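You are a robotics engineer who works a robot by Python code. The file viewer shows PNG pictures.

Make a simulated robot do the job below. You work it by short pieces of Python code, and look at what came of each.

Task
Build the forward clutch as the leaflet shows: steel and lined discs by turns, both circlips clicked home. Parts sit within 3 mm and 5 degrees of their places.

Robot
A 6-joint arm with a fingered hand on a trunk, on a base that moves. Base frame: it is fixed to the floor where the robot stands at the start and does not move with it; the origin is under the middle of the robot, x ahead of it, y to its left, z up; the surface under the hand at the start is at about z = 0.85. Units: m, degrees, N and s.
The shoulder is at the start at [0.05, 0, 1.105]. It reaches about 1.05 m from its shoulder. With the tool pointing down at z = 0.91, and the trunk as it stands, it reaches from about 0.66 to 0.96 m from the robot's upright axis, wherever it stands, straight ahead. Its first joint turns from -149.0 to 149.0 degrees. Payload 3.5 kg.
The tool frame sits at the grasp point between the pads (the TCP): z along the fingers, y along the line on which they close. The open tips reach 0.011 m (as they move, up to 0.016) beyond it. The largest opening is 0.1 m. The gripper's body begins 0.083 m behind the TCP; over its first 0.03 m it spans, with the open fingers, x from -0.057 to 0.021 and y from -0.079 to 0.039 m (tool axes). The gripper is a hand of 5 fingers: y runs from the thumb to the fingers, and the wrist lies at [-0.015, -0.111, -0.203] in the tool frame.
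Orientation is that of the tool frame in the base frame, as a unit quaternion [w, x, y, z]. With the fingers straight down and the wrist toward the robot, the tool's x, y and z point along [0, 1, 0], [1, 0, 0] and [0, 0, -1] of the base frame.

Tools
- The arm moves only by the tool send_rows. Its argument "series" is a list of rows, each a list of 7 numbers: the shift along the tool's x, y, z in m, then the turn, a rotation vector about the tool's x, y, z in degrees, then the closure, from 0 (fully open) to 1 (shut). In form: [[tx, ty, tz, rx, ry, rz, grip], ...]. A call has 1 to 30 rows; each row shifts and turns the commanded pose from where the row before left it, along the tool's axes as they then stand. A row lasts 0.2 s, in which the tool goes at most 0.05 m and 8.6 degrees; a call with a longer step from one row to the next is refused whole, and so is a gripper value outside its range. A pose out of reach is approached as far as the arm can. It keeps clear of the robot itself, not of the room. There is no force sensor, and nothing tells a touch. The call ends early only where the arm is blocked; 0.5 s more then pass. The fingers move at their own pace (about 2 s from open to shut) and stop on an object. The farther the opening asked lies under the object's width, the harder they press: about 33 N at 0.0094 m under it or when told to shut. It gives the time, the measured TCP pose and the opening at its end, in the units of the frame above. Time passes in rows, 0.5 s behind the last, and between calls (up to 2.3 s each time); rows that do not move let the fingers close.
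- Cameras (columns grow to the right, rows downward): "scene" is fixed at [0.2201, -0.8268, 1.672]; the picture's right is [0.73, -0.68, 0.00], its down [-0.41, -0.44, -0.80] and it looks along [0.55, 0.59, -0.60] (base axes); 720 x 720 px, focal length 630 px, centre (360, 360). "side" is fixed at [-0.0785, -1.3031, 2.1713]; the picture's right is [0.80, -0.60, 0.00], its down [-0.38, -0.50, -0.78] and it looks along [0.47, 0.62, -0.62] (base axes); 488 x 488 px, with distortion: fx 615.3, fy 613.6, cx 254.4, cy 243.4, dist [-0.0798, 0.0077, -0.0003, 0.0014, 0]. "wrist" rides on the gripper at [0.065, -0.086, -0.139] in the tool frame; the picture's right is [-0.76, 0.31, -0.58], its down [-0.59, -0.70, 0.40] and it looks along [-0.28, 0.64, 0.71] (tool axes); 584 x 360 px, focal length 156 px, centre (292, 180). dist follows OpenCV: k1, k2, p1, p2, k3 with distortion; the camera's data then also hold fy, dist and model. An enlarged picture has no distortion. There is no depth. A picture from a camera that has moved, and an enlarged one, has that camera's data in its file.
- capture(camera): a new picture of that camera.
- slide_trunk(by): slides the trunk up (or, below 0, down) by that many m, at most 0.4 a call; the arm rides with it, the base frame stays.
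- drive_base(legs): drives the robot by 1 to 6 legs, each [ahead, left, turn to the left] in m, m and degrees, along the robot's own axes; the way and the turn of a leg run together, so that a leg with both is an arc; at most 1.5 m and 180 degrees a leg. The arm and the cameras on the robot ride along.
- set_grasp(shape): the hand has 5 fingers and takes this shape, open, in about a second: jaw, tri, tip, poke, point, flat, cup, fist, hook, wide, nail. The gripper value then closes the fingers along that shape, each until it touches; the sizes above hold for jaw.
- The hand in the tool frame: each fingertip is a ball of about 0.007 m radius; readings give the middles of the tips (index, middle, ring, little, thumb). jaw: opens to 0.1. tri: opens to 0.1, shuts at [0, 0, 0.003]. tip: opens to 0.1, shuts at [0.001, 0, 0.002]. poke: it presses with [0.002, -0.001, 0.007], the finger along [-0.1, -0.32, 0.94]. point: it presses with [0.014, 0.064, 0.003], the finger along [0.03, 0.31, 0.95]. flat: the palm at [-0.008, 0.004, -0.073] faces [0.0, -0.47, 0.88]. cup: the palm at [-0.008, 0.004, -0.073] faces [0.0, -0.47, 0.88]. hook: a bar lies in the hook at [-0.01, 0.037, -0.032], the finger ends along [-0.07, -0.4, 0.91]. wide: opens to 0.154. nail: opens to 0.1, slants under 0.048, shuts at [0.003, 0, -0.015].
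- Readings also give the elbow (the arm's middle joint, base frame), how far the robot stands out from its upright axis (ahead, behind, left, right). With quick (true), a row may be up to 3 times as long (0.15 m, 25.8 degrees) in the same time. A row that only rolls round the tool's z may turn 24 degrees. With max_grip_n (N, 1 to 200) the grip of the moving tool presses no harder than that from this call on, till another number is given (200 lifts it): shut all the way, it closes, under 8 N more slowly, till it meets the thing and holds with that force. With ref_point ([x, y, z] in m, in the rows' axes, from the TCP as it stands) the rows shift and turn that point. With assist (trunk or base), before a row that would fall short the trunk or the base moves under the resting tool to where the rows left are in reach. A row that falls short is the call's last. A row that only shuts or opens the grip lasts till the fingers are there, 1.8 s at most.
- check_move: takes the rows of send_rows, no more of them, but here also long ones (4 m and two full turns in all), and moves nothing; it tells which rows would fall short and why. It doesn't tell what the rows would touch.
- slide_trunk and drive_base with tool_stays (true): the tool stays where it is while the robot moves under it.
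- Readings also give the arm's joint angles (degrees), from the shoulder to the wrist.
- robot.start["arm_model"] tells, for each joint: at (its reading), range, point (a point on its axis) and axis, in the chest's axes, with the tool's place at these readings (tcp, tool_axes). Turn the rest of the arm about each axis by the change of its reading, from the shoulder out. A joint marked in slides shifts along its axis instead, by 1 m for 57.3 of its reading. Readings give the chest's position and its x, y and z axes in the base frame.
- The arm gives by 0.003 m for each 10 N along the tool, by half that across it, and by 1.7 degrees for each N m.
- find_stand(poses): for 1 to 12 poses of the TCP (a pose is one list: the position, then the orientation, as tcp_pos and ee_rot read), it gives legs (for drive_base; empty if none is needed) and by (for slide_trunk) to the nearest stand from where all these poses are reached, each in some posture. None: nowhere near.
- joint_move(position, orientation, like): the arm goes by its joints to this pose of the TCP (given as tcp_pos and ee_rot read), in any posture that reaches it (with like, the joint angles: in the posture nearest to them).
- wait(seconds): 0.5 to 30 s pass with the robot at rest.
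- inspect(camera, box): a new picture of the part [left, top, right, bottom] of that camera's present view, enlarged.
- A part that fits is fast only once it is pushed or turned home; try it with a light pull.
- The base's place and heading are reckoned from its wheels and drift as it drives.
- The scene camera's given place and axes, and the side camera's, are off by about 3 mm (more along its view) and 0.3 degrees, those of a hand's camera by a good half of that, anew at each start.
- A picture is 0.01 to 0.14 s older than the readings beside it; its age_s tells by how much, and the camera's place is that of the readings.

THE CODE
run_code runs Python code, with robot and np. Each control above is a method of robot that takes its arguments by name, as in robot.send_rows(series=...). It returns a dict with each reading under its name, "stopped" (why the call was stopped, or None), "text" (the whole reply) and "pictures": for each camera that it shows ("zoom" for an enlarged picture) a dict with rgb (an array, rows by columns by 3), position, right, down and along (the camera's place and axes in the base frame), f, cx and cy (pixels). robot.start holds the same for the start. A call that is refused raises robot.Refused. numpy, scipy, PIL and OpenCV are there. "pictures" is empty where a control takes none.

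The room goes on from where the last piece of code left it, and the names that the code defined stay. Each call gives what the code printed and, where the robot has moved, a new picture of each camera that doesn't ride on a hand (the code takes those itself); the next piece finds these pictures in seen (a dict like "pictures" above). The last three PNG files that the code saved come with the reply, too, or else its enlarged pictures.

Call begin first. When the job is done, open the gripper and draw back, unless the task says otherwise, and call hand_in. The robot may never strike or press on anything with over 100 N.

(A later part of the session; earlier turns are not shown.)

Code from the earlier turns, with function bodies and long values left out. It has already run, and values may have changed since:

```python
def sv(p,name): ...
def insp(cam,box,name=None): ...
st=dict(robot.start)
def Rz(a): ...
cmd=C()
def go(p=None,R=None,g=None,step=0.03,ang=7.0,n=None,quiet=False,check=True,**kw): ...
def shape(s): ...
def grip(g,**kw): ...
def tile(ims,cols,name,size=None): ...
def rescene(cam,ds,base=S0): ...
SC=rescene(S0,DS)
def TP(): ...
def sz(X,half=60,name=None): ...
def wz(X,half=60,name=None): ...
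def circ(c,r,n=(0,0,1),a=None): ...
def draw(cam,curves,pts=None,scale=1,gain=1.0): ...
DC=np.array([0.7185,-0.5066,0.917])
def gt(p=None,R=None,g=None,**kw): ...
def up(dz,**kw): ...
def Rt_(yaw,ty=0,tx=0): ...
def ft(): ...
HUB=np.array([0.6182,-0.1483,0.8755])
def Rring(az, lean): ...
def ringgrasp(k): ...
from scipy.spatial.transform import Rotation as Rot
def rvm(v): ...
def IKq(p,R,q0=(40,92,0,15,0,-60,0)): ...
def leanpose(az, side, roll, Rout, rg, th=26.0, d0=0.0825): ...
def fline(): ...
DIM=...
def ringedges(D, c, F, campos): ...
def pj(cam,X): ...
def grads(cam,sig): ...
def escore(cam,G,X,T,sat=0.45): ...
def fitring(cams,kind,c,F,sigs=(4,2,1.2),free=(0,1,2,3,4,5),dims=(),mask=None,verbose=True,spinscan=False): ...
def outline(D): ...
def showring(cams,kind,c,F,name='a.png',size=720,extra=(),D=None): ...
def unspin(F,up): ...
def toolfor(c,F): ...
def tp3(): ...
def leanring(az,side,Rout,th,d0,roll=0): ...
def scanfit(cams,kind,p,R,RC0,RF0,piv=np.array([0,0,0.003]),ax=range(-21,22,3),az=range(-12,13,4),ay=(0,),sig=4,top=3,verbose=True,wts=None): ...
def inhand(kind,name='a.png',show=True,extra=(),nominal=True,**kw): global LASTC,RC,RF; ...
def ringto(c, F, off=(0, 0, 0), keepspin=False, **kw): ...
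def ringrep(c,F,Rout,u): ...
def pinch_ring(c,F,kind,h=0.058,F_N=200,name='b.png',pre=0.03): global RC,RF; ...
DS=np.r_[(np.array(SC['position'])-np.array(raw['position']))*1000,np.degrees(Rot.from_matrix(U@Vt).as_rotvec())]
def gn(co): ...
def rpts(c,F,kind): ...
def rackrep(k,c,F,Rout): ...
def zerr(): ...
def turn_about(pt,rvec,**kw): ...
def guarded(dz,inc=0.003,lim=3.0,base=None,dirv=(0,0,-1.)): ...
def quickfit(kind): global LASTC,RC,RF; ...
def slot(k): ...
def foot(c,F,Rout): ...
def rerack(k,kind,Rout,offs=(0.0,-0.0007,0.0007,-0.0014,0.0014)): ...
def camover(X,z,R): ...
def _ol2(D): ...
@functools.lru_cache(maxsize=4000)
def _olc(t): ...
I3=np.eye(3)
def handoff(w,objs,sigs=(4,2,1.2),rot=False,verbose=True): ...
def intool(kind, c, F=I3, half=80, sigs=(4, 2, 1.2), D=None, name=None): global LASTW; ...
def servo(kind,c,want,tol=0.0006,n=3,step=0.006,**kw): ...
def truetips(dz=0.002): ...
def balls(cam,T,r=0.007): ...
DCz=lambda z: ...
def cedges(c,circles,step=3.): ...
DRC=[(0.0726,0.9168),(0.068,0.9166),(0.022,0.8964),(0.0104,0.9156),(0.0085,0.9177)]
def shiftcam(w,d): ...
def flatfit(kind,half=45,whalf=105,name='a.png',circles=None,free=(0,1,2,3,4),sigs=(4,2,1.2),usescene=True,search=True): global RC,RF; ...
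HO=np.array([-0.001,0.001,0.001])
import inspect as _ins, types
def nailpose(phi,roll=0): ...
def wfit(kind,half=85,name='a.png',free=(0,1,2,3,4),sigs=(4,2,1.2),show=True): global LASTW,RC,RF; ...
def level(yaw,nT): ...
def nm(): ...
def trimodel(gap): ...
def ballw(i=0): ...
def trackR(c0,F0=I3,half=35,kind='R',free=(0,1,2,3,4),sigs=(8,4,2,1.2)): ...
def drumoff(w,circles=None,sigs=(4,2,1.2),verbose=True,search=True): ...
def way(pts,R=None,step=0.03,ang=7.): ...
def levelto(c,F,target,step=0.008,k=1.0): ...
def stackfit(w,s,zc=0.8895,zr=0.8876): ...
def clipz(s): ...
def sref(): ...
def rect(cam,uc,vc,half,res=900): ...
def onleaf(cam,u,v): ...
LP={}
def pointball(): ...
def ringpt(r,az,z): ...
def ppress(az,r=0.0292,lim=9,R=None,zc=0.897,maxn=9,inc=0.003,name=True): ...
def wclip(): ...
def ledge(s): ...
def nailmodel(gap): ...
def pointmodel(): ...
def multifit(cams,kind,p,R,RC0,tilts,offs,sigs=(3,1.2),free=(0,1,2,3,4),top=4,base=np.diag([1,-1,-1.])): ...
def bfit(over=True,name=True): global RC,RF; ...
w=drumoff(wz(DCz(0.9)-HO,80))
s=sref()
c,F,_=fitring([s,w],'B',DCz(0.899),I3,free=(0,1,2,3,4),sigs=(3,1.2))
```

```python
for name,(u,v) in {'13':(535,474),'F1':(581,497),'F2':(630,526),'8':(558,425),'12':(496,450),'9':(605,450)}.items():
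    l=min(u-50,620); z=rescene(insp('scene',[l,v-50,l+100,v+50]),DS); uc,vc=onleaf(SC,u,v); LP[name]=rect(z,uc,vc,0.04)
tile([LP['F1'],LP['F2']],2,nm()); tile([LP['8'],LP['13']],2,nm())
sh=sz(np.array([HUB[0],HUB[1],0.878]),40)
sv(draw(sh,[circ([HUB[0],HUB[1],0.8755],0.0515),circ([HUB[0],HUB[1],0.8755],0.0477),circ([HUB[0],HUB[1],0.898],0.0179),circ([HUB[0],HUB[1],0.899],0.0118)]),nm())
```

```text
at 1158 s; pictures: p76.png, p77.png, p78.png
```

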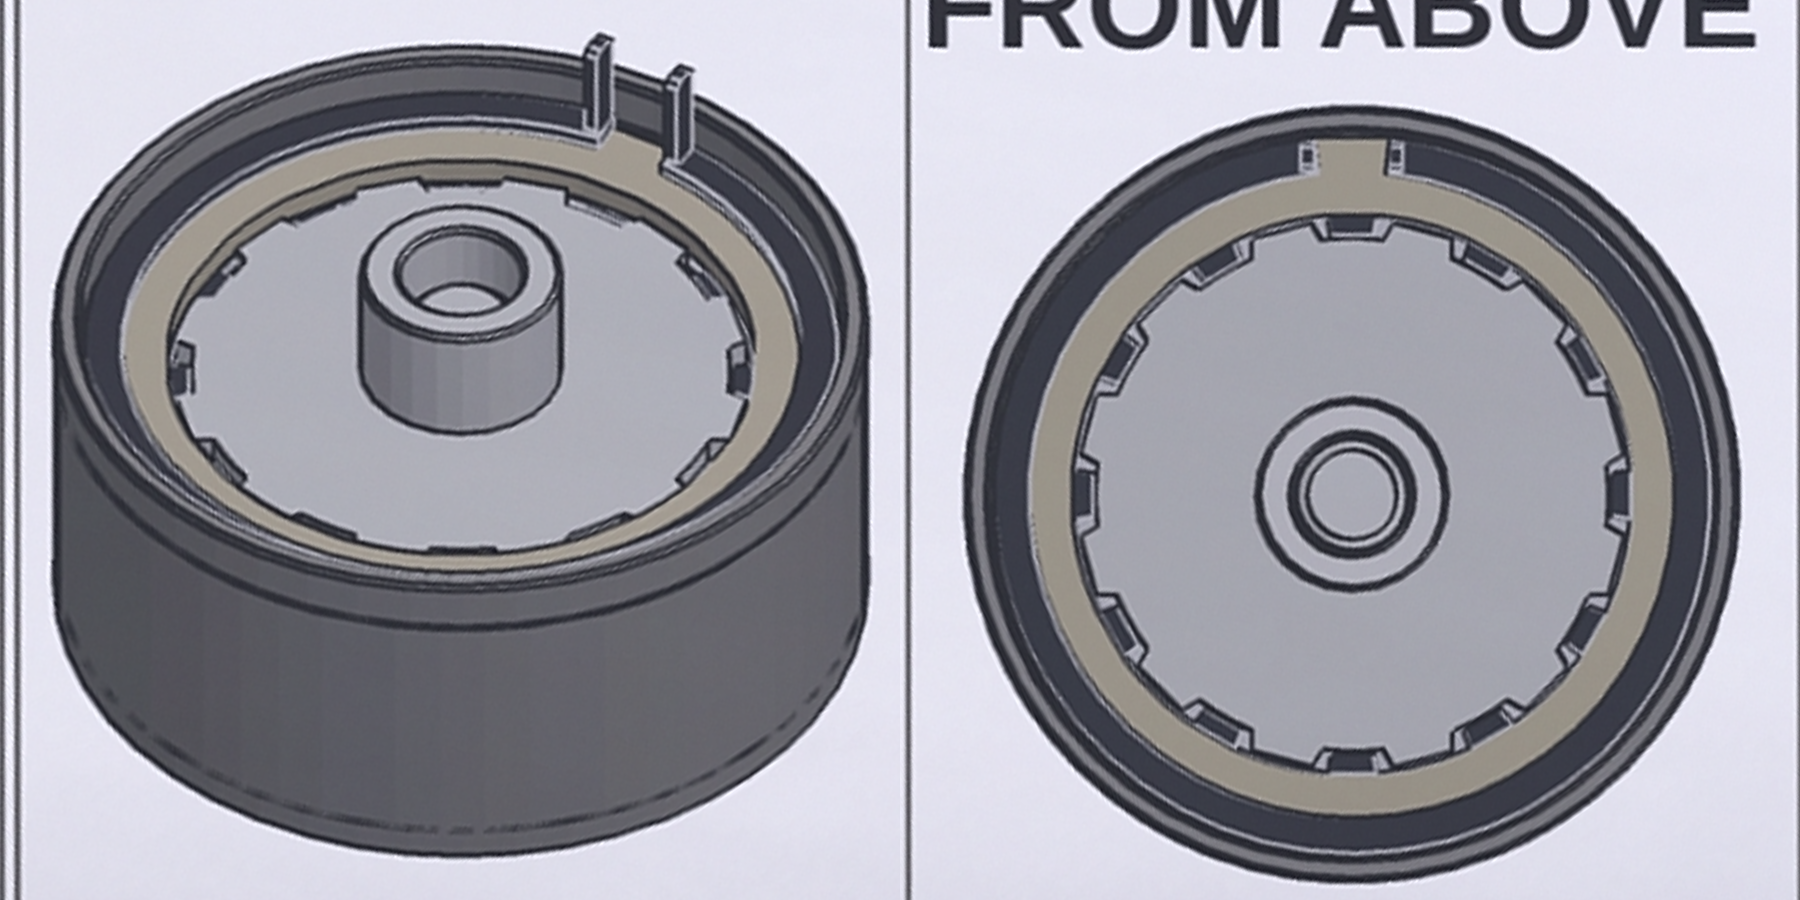

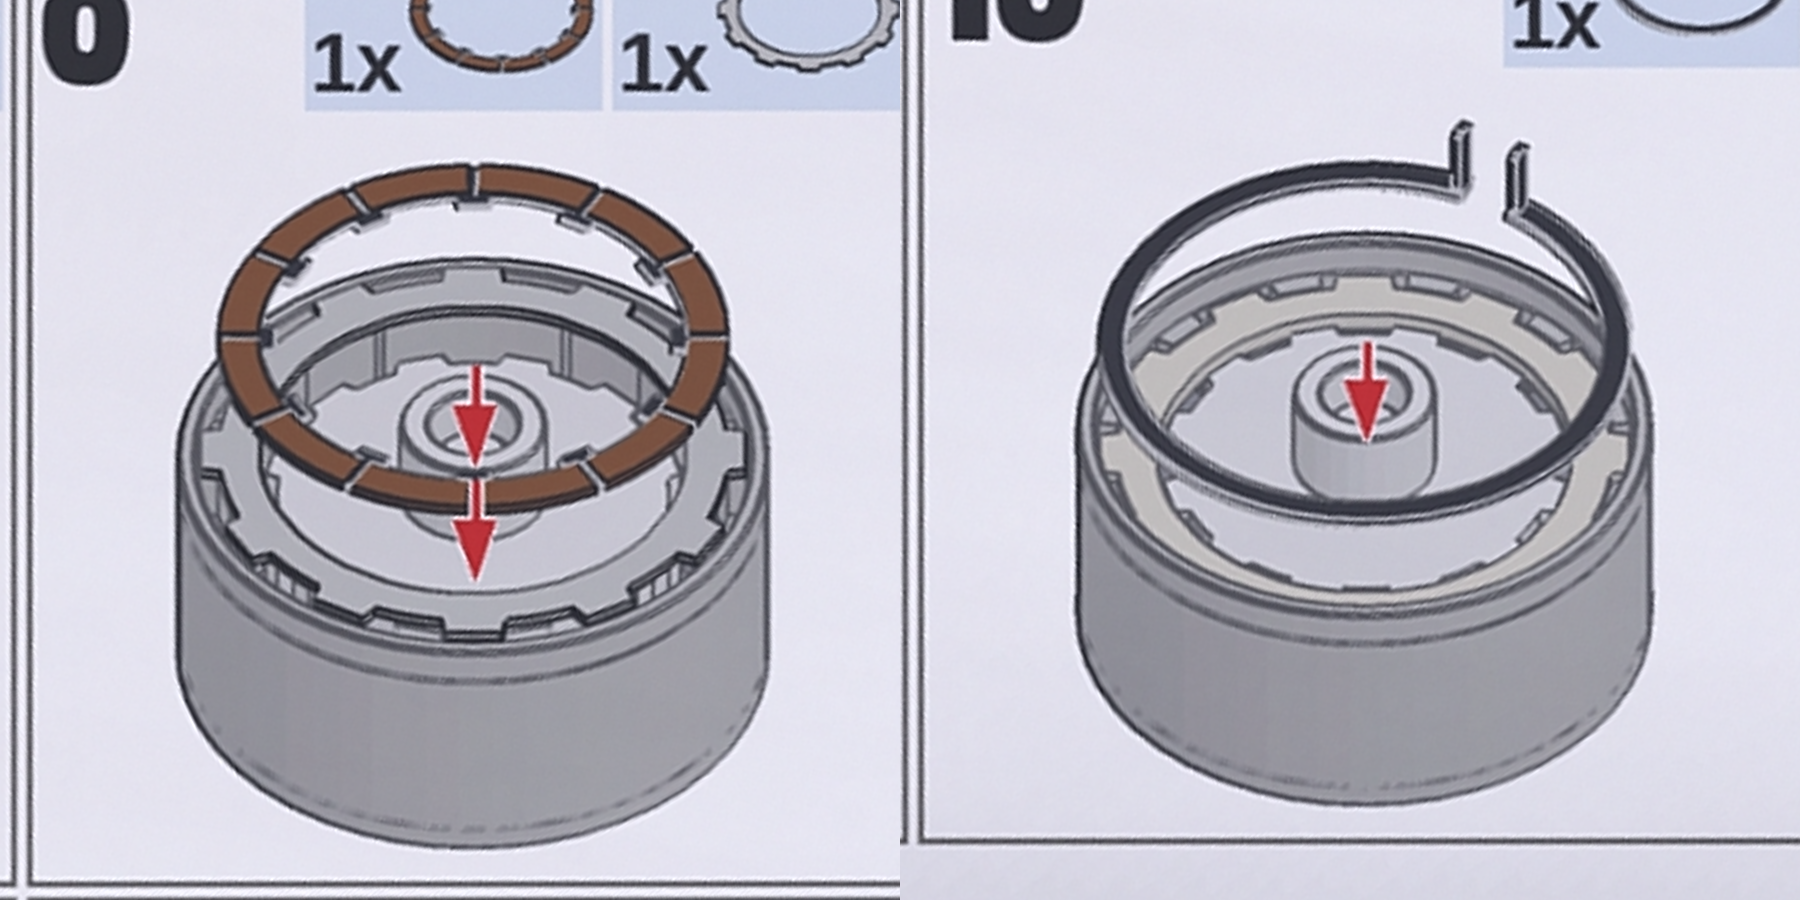

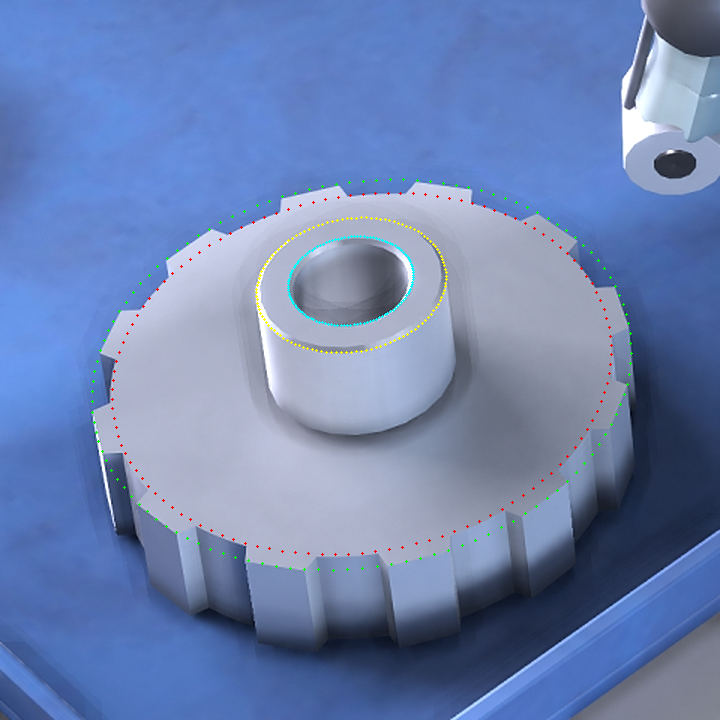

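```python
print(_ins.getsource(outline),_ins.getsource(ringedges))
DIM['H']=dict(Ri=0.0179,Ro=0.0477,Rt=0.0513,w=0.0115,t=0.0001)
cH,FH,D_=fitring([sh],'H',[HUB[0],HUB[1],0.8755],Rz(5.5),free=(0,1,5),dims=('Ro','Rt','w'),sigs=(2,1.2)); print(np.degrees(np.arctan2(FH[1,0],FH[0,0])))
DIM['H']=D_
shape('tri'); grip(0.50,max_grip_n=25)
Rp=Rt_(-33,0,0); WANT=np.array([0,-0.0005,0.0165]); HO[:]=[0,0.002,0.001]
gt(cH-Rp@WANT+[0,0,0.04]-HO,Rp,step=0.03,quiet=True)
v=intool('H',cH,F=FH,half=90)
tile([draw(sh,[ringedges(D_,cH,FH,np.array(sh['position']))[0]]),draw(LASTW,[ringedges(DIM['H'],cH,FH,np.array(LASTW['position']))[0],circ([cH[0],cH[1],0.898],0.0179)],scale=1.4)],2,nm())
```

```text
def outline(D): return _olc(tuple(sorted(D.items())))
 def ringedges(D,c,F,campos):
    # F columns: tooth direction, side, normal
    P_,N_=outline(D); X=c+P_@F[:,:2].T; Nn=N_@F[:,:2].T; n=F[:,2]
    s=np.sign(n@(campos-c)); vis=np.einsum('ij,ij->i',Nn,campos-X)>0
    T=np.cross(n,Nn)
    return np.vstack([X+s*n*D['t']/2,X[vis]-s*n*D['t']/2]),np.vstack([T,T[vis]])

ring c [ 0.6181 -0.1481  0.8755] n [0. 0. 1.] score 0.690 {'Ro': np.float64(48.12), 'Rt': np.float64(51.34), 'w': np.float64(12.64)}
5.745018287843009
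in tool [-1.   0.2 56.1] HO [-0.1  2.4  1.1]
at 1163 s; pictures: scene, side, p79.png
```

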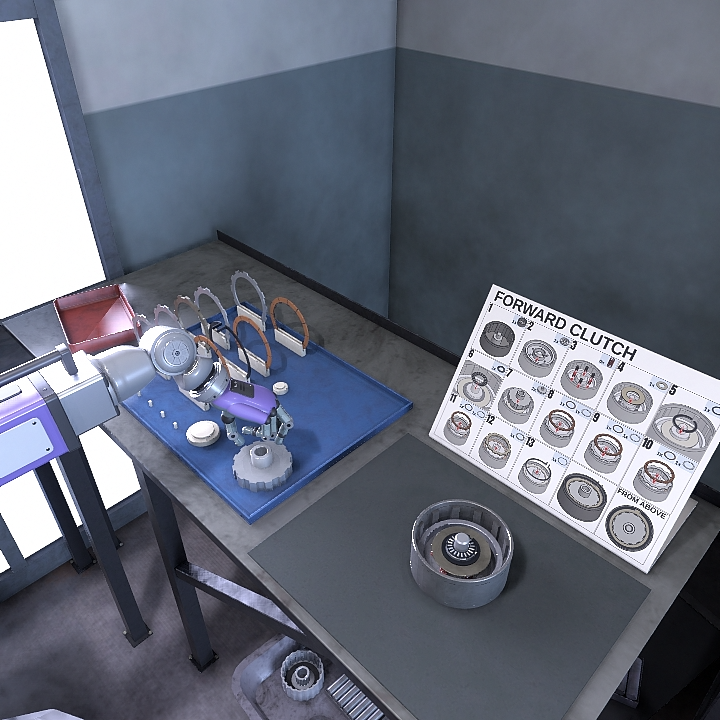

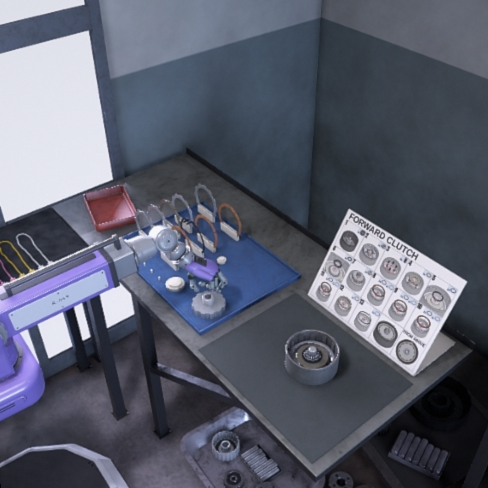

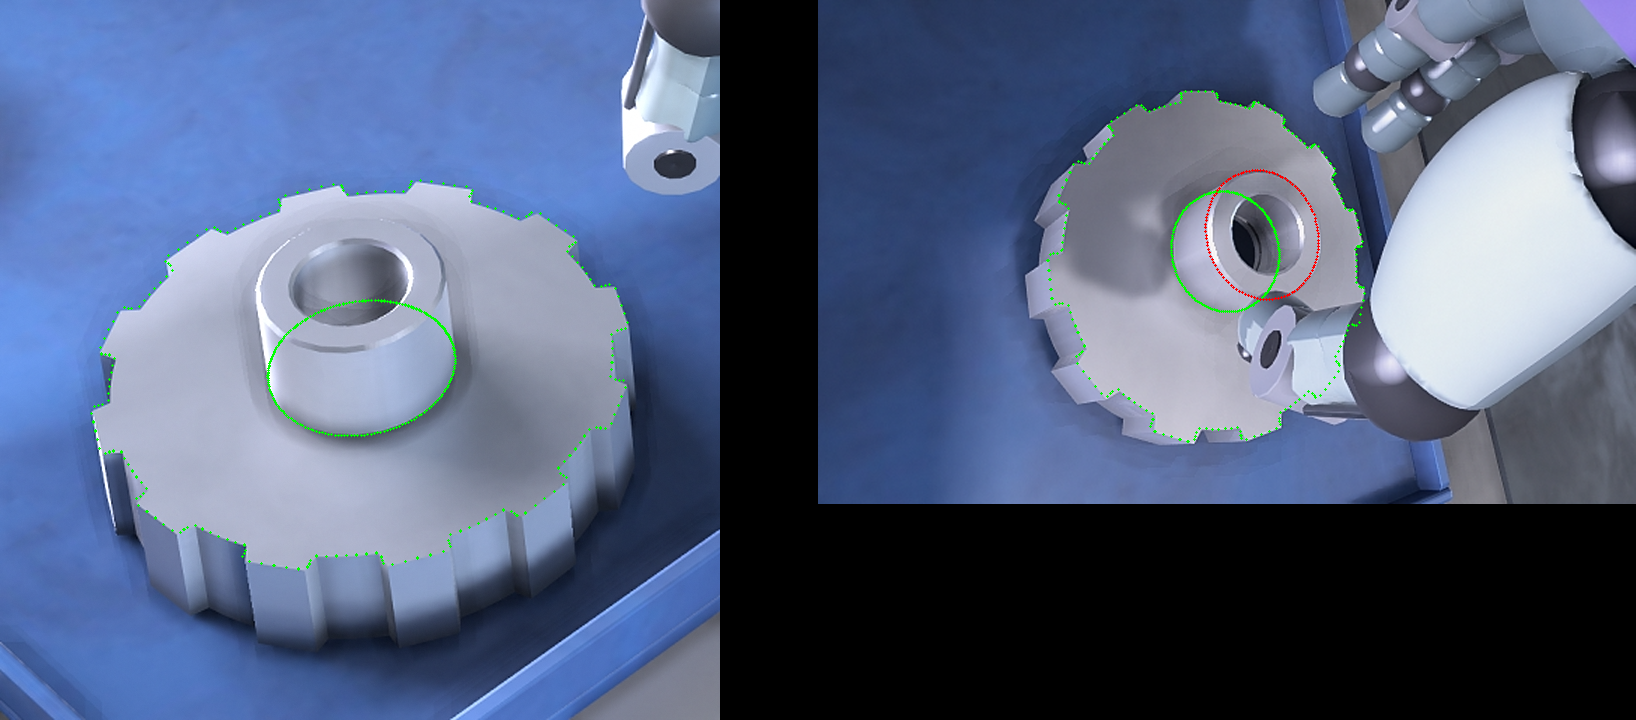

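```python
WANT=np.array([0,-0.001,0.017])
v=servo('H',cH,WANT+[0,0,0.012],F=FH,half=90,n=2,step=0.012)
v=servo('H',cH,WANT,F=FH,half=90,n=2,step=0.005); v=intool('H',cH,F=FH,half=90)
grip(1.0,max_grip_n=25); grip(1.0); print(st['finger_gap'],tp3())
p,R=TP(); RC=R.T@(cH-p-HO); RF=R.T@FH
up(0.015,step=0.004,quiet=True); print(st['finger_gap'],tp3(),zerr())
def hubfit(over=False,name=True):
    global RC,RF
    p,R=TP(); w=wz(p+R@RC,110)
    if over: w=drumoff(w,DRC[:2])
    else: w=shiftcam(w,HO)
    p=p+HO; s=sz(p+R@RC,55)
    c,F,_=fitring([s,w],'H',p+R@RC,R@RF,sigs=(5,2.5,1.2)); RC=R.T@(c-p); RF=R.T@F
    print('off %.1f %.1f z %.4f tilt %.1f %.1f teeth at %.1f'%((c[0]-DC[0])*1000,(c[1]-DC[1])*1000,c[2],np.degrees(F[0,2]),np.degrees(F[1,2]),np.degrees(np.arctan2(F[1,0],F[0,0]))%30),(RC*1000).round(1),RF[:,2].round(3),st['finger_gap'])
    showring([s,w],'H',c,F,name=nm(),size=800,extra=[cedges(DC,DRC[:2],4.)[0]] if over else ())
    return c,F
c,F=hubfit()
```

```text
in tool [-1.1  0.1 56. ] HO [-0.   2.4  1. ]
in tool [ 0.5 -0.9 29.9] HO [-0.3  1.6  1.4]
in tool [ 0.5 -0.6 29.6] HO [-0.4  1.8  1.8]
in tool [ 0.  -1.2 16.8] HO [-0.2  1.4  0.7]
in tool [-0.1 -1.1 17. ] HO [-0.3  1.5  0.9]
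0.0228 [[10.0, 18.9, 4.4], [-8.6, 18.5, 3.0], [-0.2, -24.9, 3.2]]
0.0219 [[10.6, 19.0, 4.9], [-8.6, 18.5, 3.0], [-0.2, -24.9, 3.2]] 3.5677213821189158
ring c [ 0.619  -0.1493  0.8892] n [0.007 0.014 1.   ] score 0.656 {}
off -99.5 357.3 z 0.8892 tilt 0.4 0.8 teeth at 10.5 [ 0.2 -0.5 17.9] [ 0.008 -0.    -1.   ] 0.0219
at 1169 s; pictures: scene, side, p80.png
```

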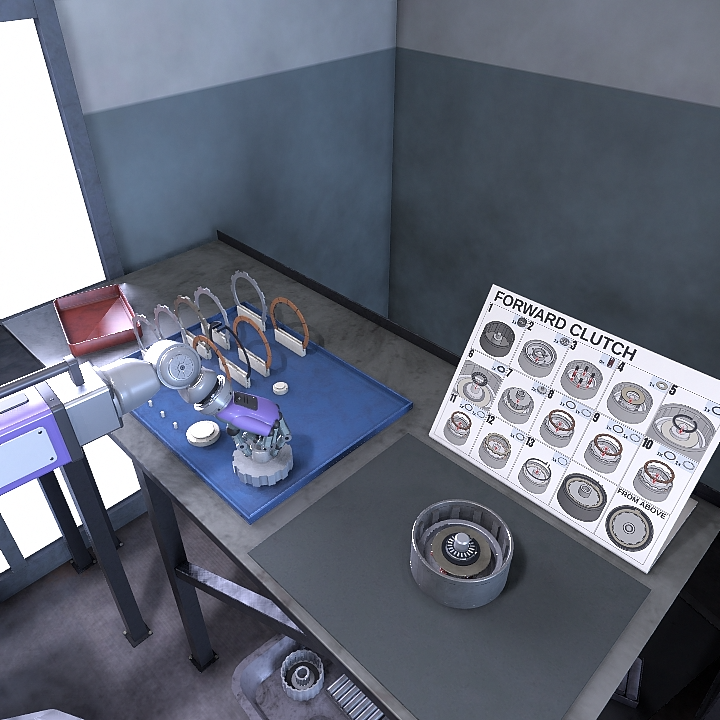

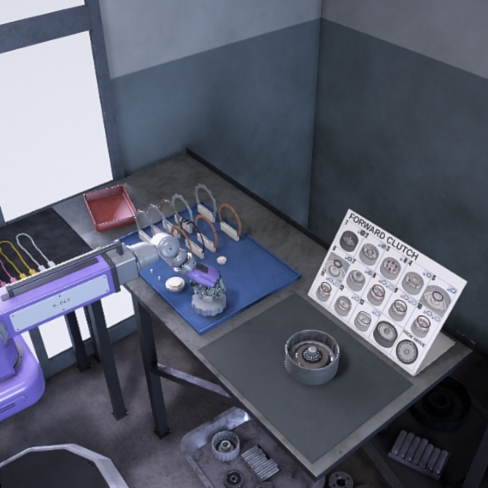

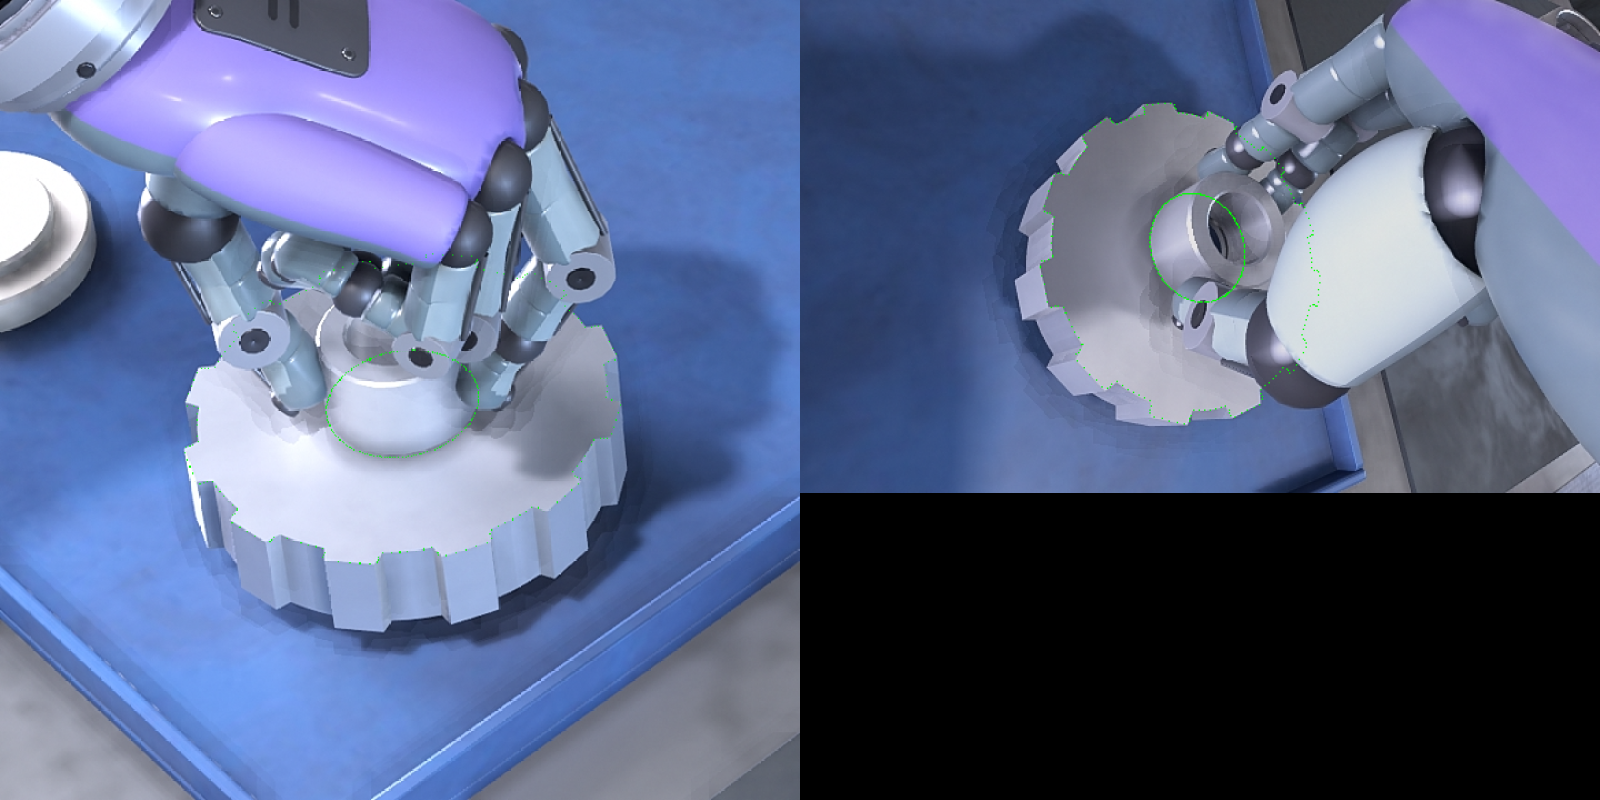

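```python
up(0.025,step=0.008,quiet=True)
Rl=Rz(6.5)@cmd.R; HO[:]=[-0.0025,0.001,0.003]
way([(np.array([0.66,-0.28,0.935])-Rl@RC,Rl),np.array([0.69,-0.36,0.955])-Rl@RC,DCz(0.955)-Rl@RC-HO+[0.002,0,-0.002]],step=0.022,ang=3)
c,F=hubfit(True); print(tp3())
```

```text
HO [-4.1  1.2  4. ] score 0.752
ring c [ 0.7153 -0.506   0.9563] n [0.027 0.019 0.999] score 0.659 {}
off -3.2 0.6 z 0.9563 tilt 1.6 1.1 teeth at 13.1 [-0.6 -0.8 17.5] [ 0.019  0.018 -1.   ] 0.0207
[[6.9, 20.2, 3.7], [-9.8, 17.6, 4.3], [-1.7, -22.3, 3.5]]
at 1175 s; pictures: scene, side, p81.png
```

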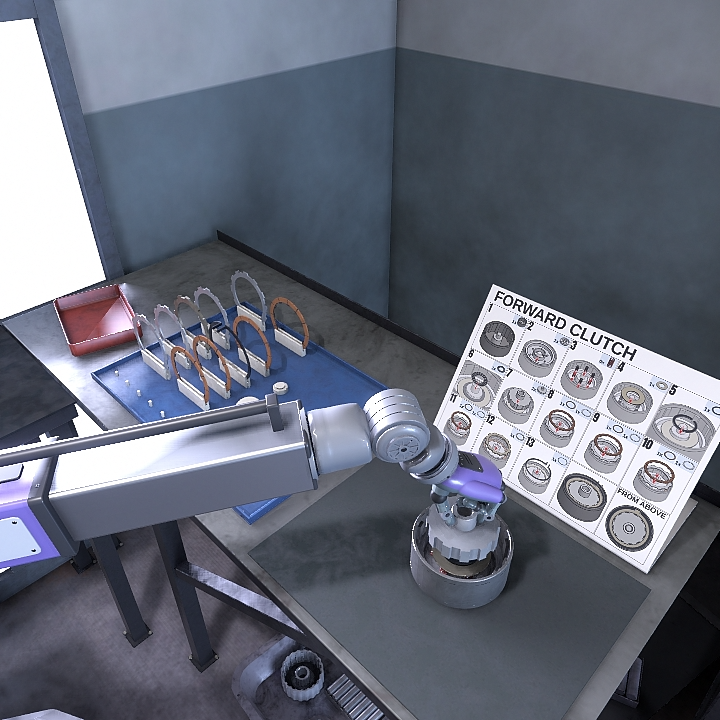

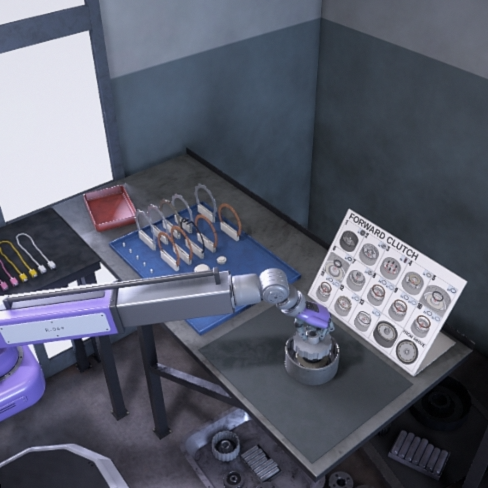

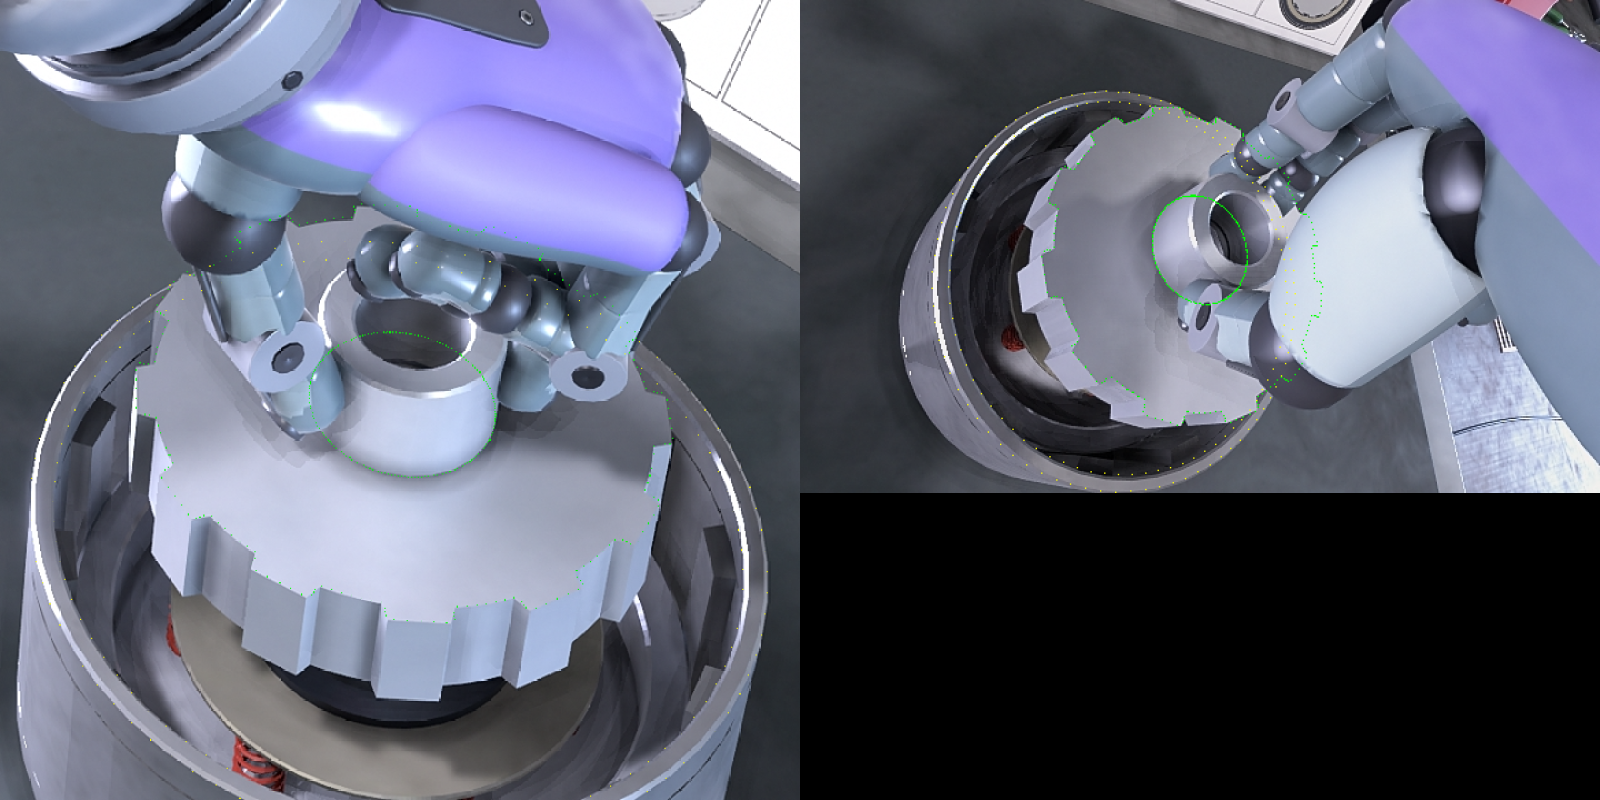

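```python
def align(c,F,target,spin=None,step=0.006,k=1.0,kxy=1.0):
    n=F[:,2]; Q=Rot.from_rotvec(np.cross(n,[0,0,1.])*k).as_matrix()
    if spin is not None:
        e=(Q@F)[:,0]; d=(spin-np.degrees(np.arctan2(e[1],e[0]))+15)%30-15; Q=Rz(d)@Q
    p,R=TP(); arm=c-(p+HO); dd=np.array(target)-c; dd[:2]*=kxy
    go(cmd.p+dd+arm-Q@arm,Q@cmd.R,step=step,ang=3,quiet=True)
align(c,F,DCz(0.928),17,step=0.006)
c,F=hubfit(True); print(tp3(),zerr())
```

```text
HO [-3.2  1.8  2.8] score 0.657
ring c [ 0.7194 -0.5061  0.9283] n [-0.016  0.007  1.   ] score 0.608 {}
off 0.9 0.5 z 0.9283 tilt -0.9 0.4 teeth at 19.6 [ 0.5 -0.8 16.4] [ 0.02  -0.001 -1.   ] 0.0212
[[10.5, 18.9, 4.2], [-9.8, 18.1, 3.1], [-0.6, -24.6, 3.3]] 7.235538738355585
at 1177 s; pictures: scene, side, p82.png
```

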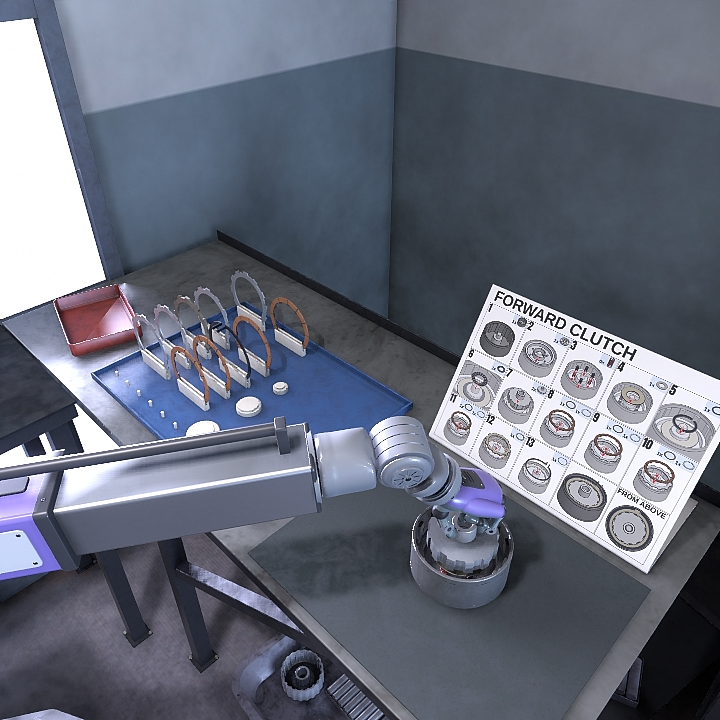

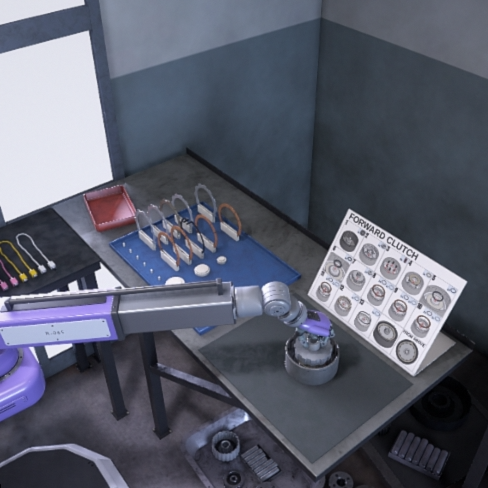

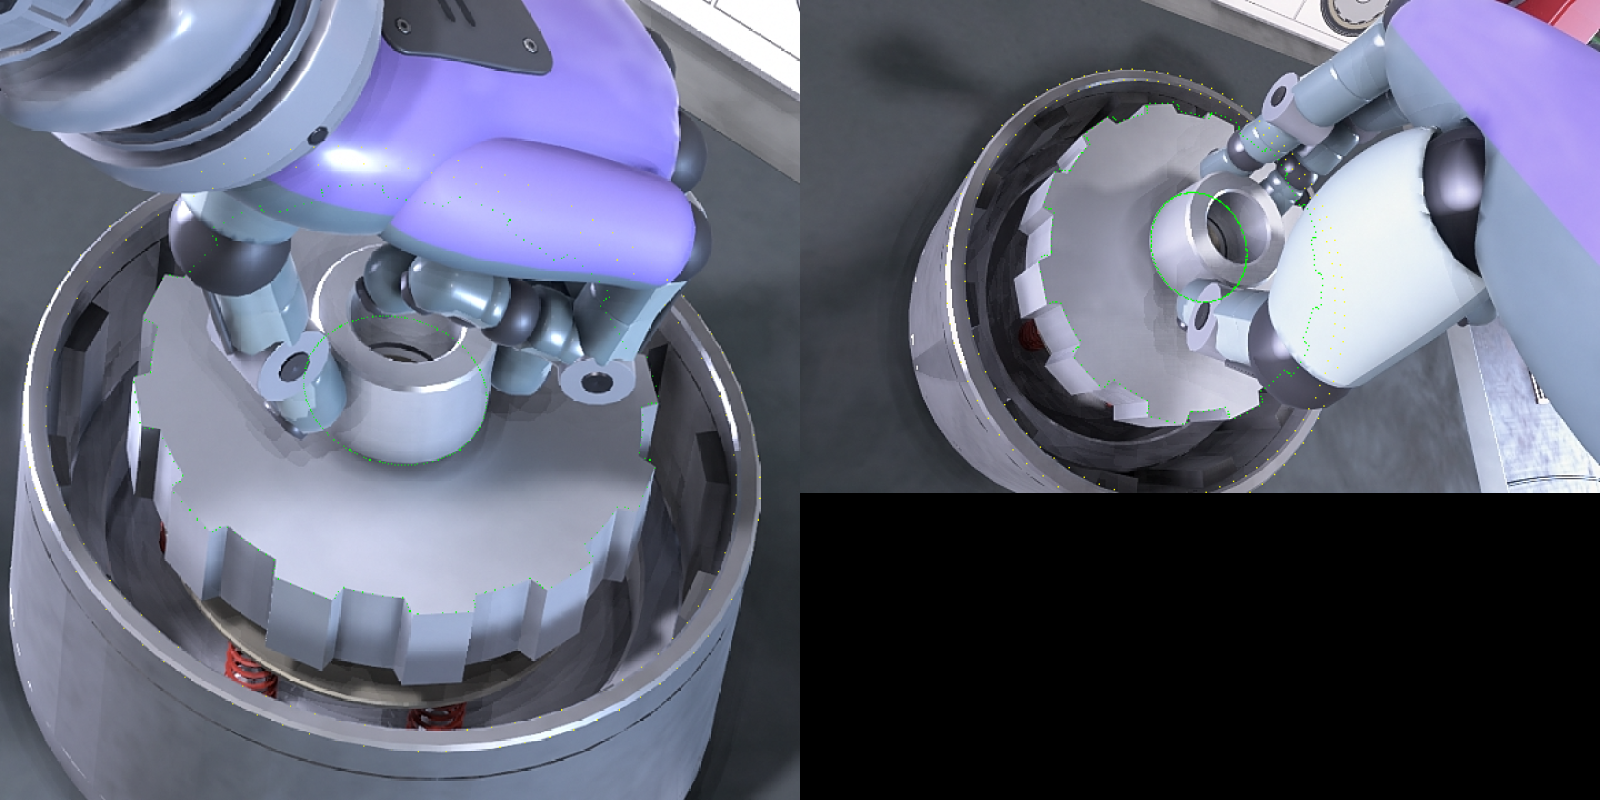

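```python
grip(1.0,max_grip_n=200); grip(1.0); print(tp3())
c,F=hubfit(True)
align(c,F,DCz(0.926),17,step=0.002,k=0.6,kxy=0.8); e0=zerr()
ok=guarded(0.015,inc=0.003,lim=3.0)
c,F=hubfit(True); print(tp3(),zerr())
```

```text
[[6.9, 18.8, 4.4], [-8.2, 15.9, 2.8], [2.7, -23.9, 3.4]]
HO [-3.5  1.3  2.9] score 0.660
ring c [ 0.7197 -0.504   0.9268] n [0.002 0.029 1.   ] score 0.621 {}
off 1.2 2.6 z 0.9268 tilt 0.1 1.7 teeth at 10.4 [ 3.3 -1.3 17.9] [ 0.047  0.007 -0.999] 0.0196
contact after 6.0 mm [np.float64(1.8), np.float64(5.6)]
HO [-3.   0.4  2.9] score 0.662
ring c [ 0.7206 -0.4998  0.9253] n [-0.058  0.032  0.998] score 0.506 {}
off 2.1 6.8 z 0.9253 tilt -3.3 1.8 teeth at 16.1 [10.  -1.7 15.5] [ 0.052 -0.056 -0.997] 0.0143
[[9.7, 23.9, 4.8], [-8.0, 4.6, -1.2], [0.8, -16.2, 0.7]] 12.101885660880217
at 1180 s; pictures: scene, side, p83.png, p84.png
```

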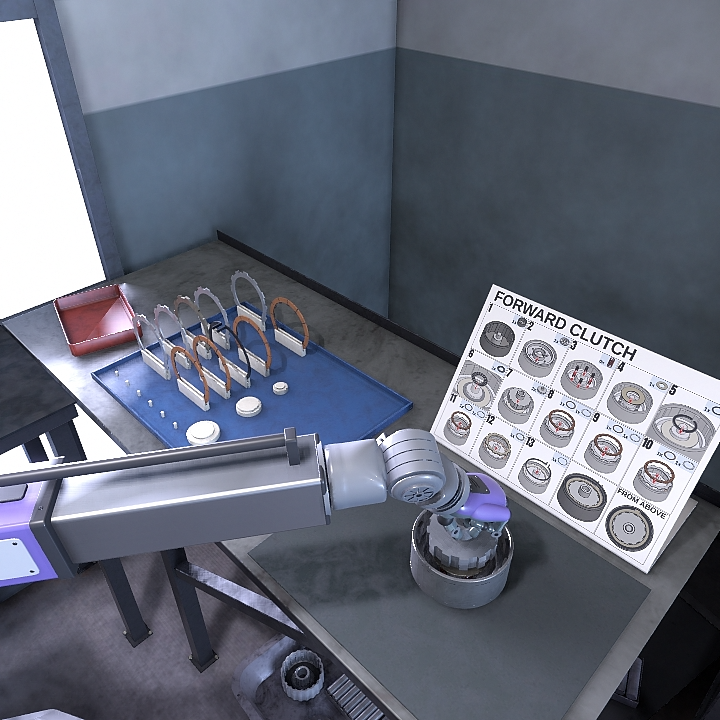

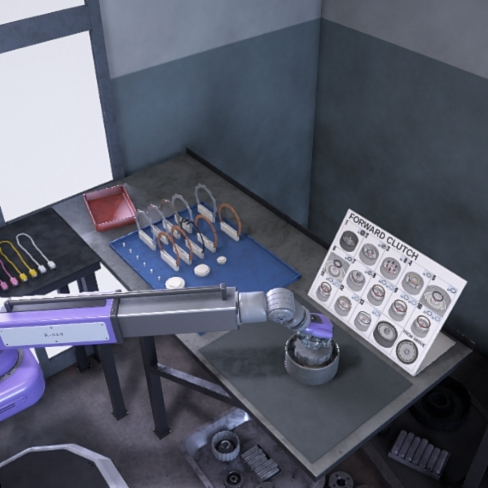

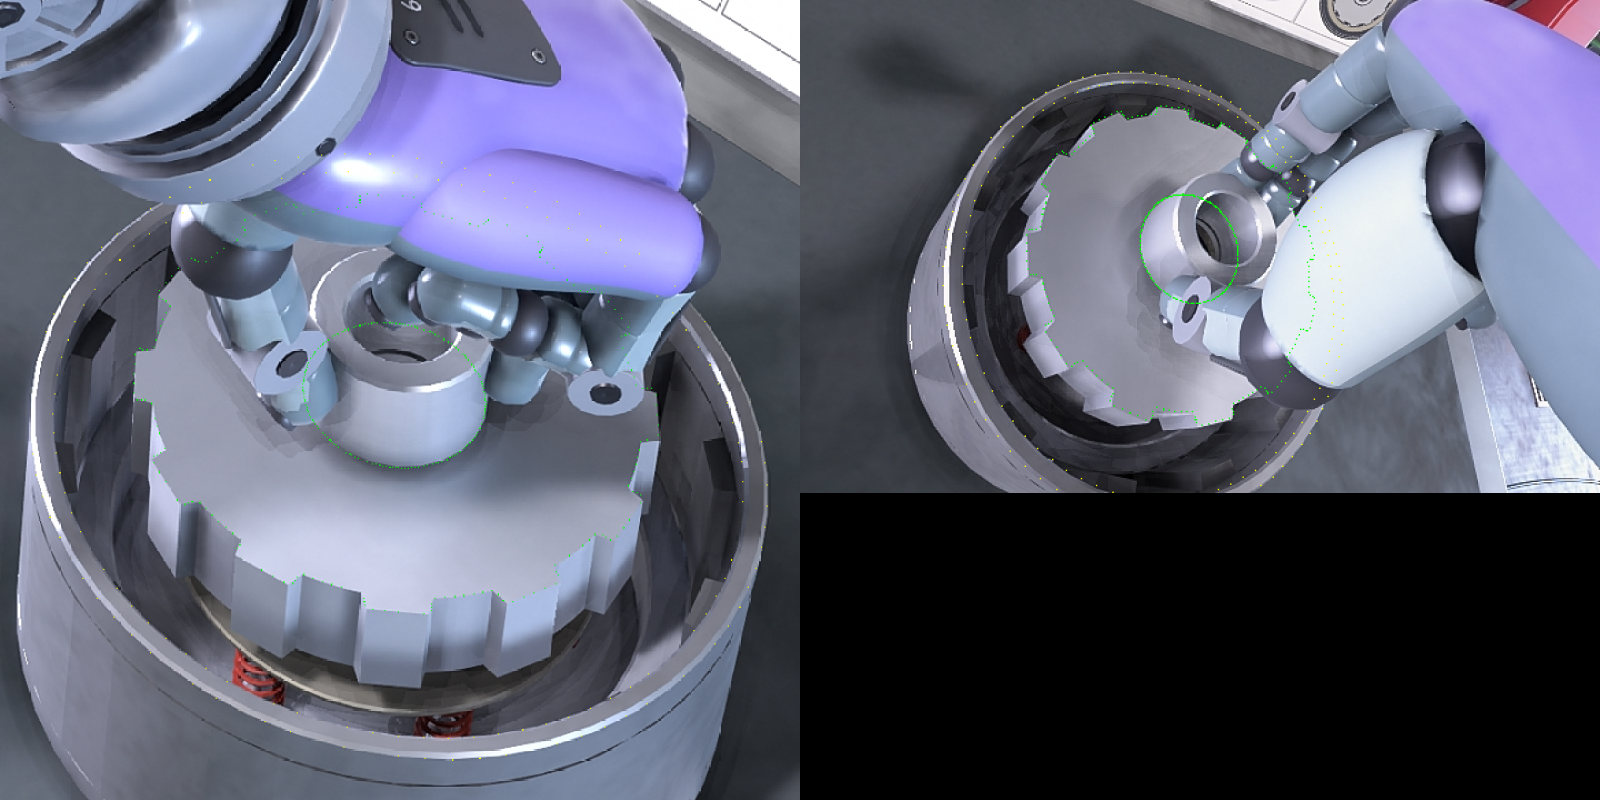

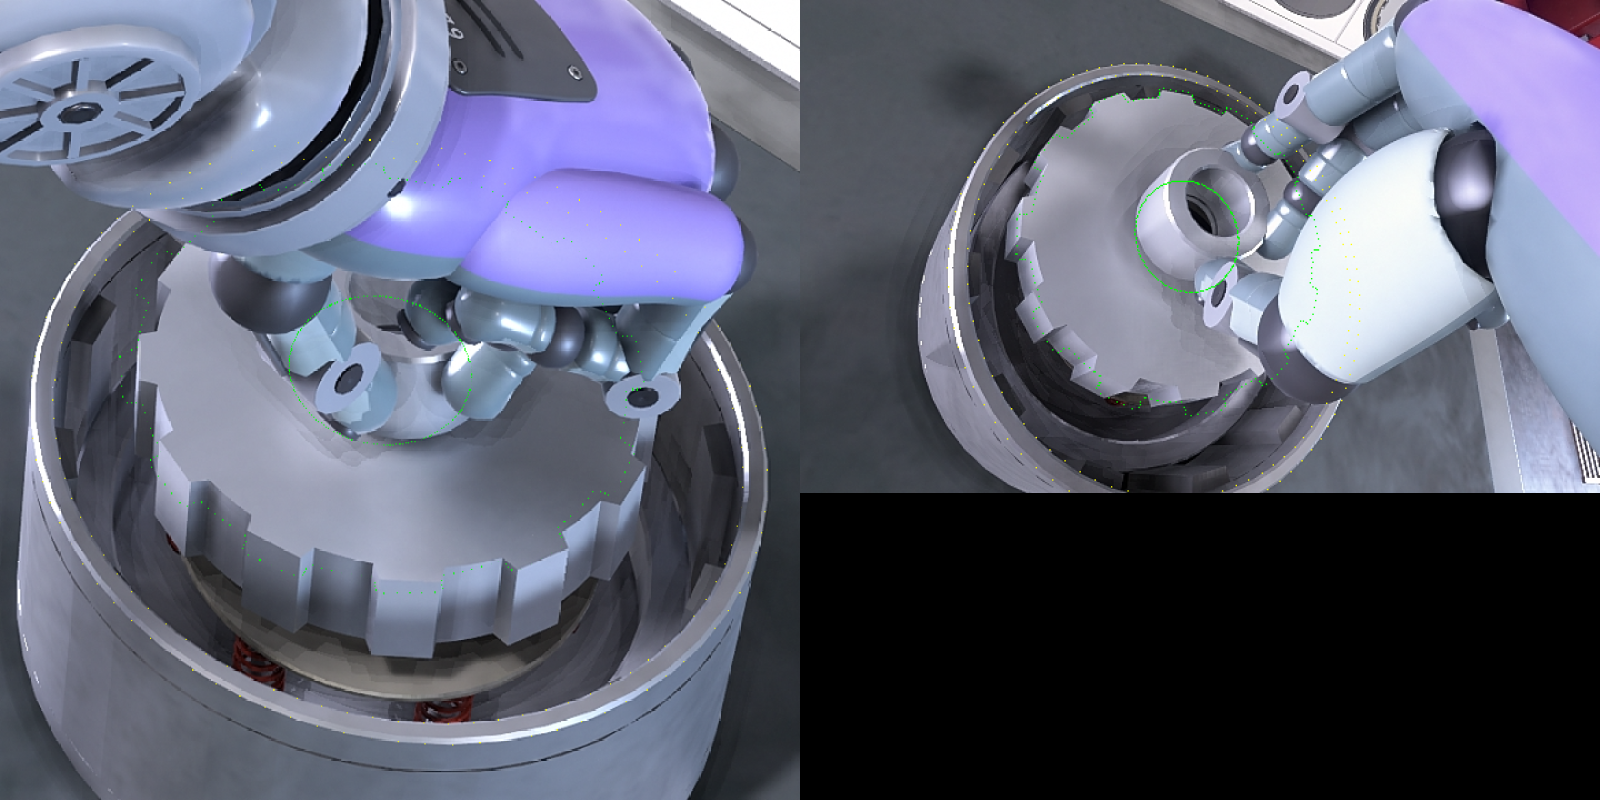

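```python
grip(1.0,max_grip_n=15); print(st['finger_gap'],tp3(),zerr())
def hubfit2(offs,tilts=((0,0),),spins=(0,),top=5):
    global RC,RF
    p,R=TP(); w=drumoff(wz(p+R@RC,110),DRC[:2]); p=p+HO; s=sz(DCz(0.92),55); cams=[s,w]
    G=[grads(k,3) for k in cams]; G1=[grads(k,1.2) for k in cams]; D=DIM['H']; cand=[]
    for o in offs:
        for t in tilts:
            for sp in spins:
                c=p+R@RC+np.array(o)*1e-3; F=rvm([t[0],t[1],0])@R@RF@rvm([0,0,sp])
                cand.append((sum(escore(k,g,*ringedges(D,c,F,np.array(k['position']))) for k,g in zip(cams,G)),c,F))
    cand.sort(key=lambda o:-o[0]); out=[]
    for _,c,F in cand[:top]:
        c,F,_=fitring(cams,'H',c,F,sigs=(3,1.2),verbose=False)
        out.append((np.mean([escore(k,g,*ringedges(D,c,F,np.array(k['position']))) for k,g in zip(cams,G1)]),c,F))
    sc,c,F=max(out,key=lambda o:o[0]); RC=R.T@(c-p); RF=R.T@F
    print('score %.2f off %.1f %.1f z %.4f tilt %.1f %.1f teeth at %.1f'%(sc,(c[0]-DC[0])*1000,(c[1]-DC[1])*1000,c[2],np.degrees(F[0,2]),np.degrees(F[1,2]),np.degrees(np.arctan2(F[1,0],F[0,0]))%30),(RC*1000).round(1),RF[:,2].round(3),st['finger_gap'])
    showring([s,w],'H',c,F,name=nm(),size=800,extra=[circ(c+F[:,2]*0.0225,0.0179,F[:,2])])
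    return c,F
c,F=hubfit2([(i,j,k) for i in (-2,0,2,4,6) for j in (-4,-2,0,2,4) for k in (-2,0,2)],[(a,b) for a in (-4,0,4) for b in (0,4,8)],(-4,0,4))
```

```text
0.0186 [[8.6, 23.6, 5.0], [-9.0, 14.7, 2.9], [0.2, -18.2, 1.8]] 9.001885660880227
HO [-3.   1.   3.9] score 0.625
score 0.64 off 6.2 6.4 z 0.9213 tilt 2.4 1.6 teeth at 13.4 [ 9.8  2.5 18.9] [ 0.078  0.041 -0.996] 0.0186
at 1181 s; pictures: scene, side, p85.png
```

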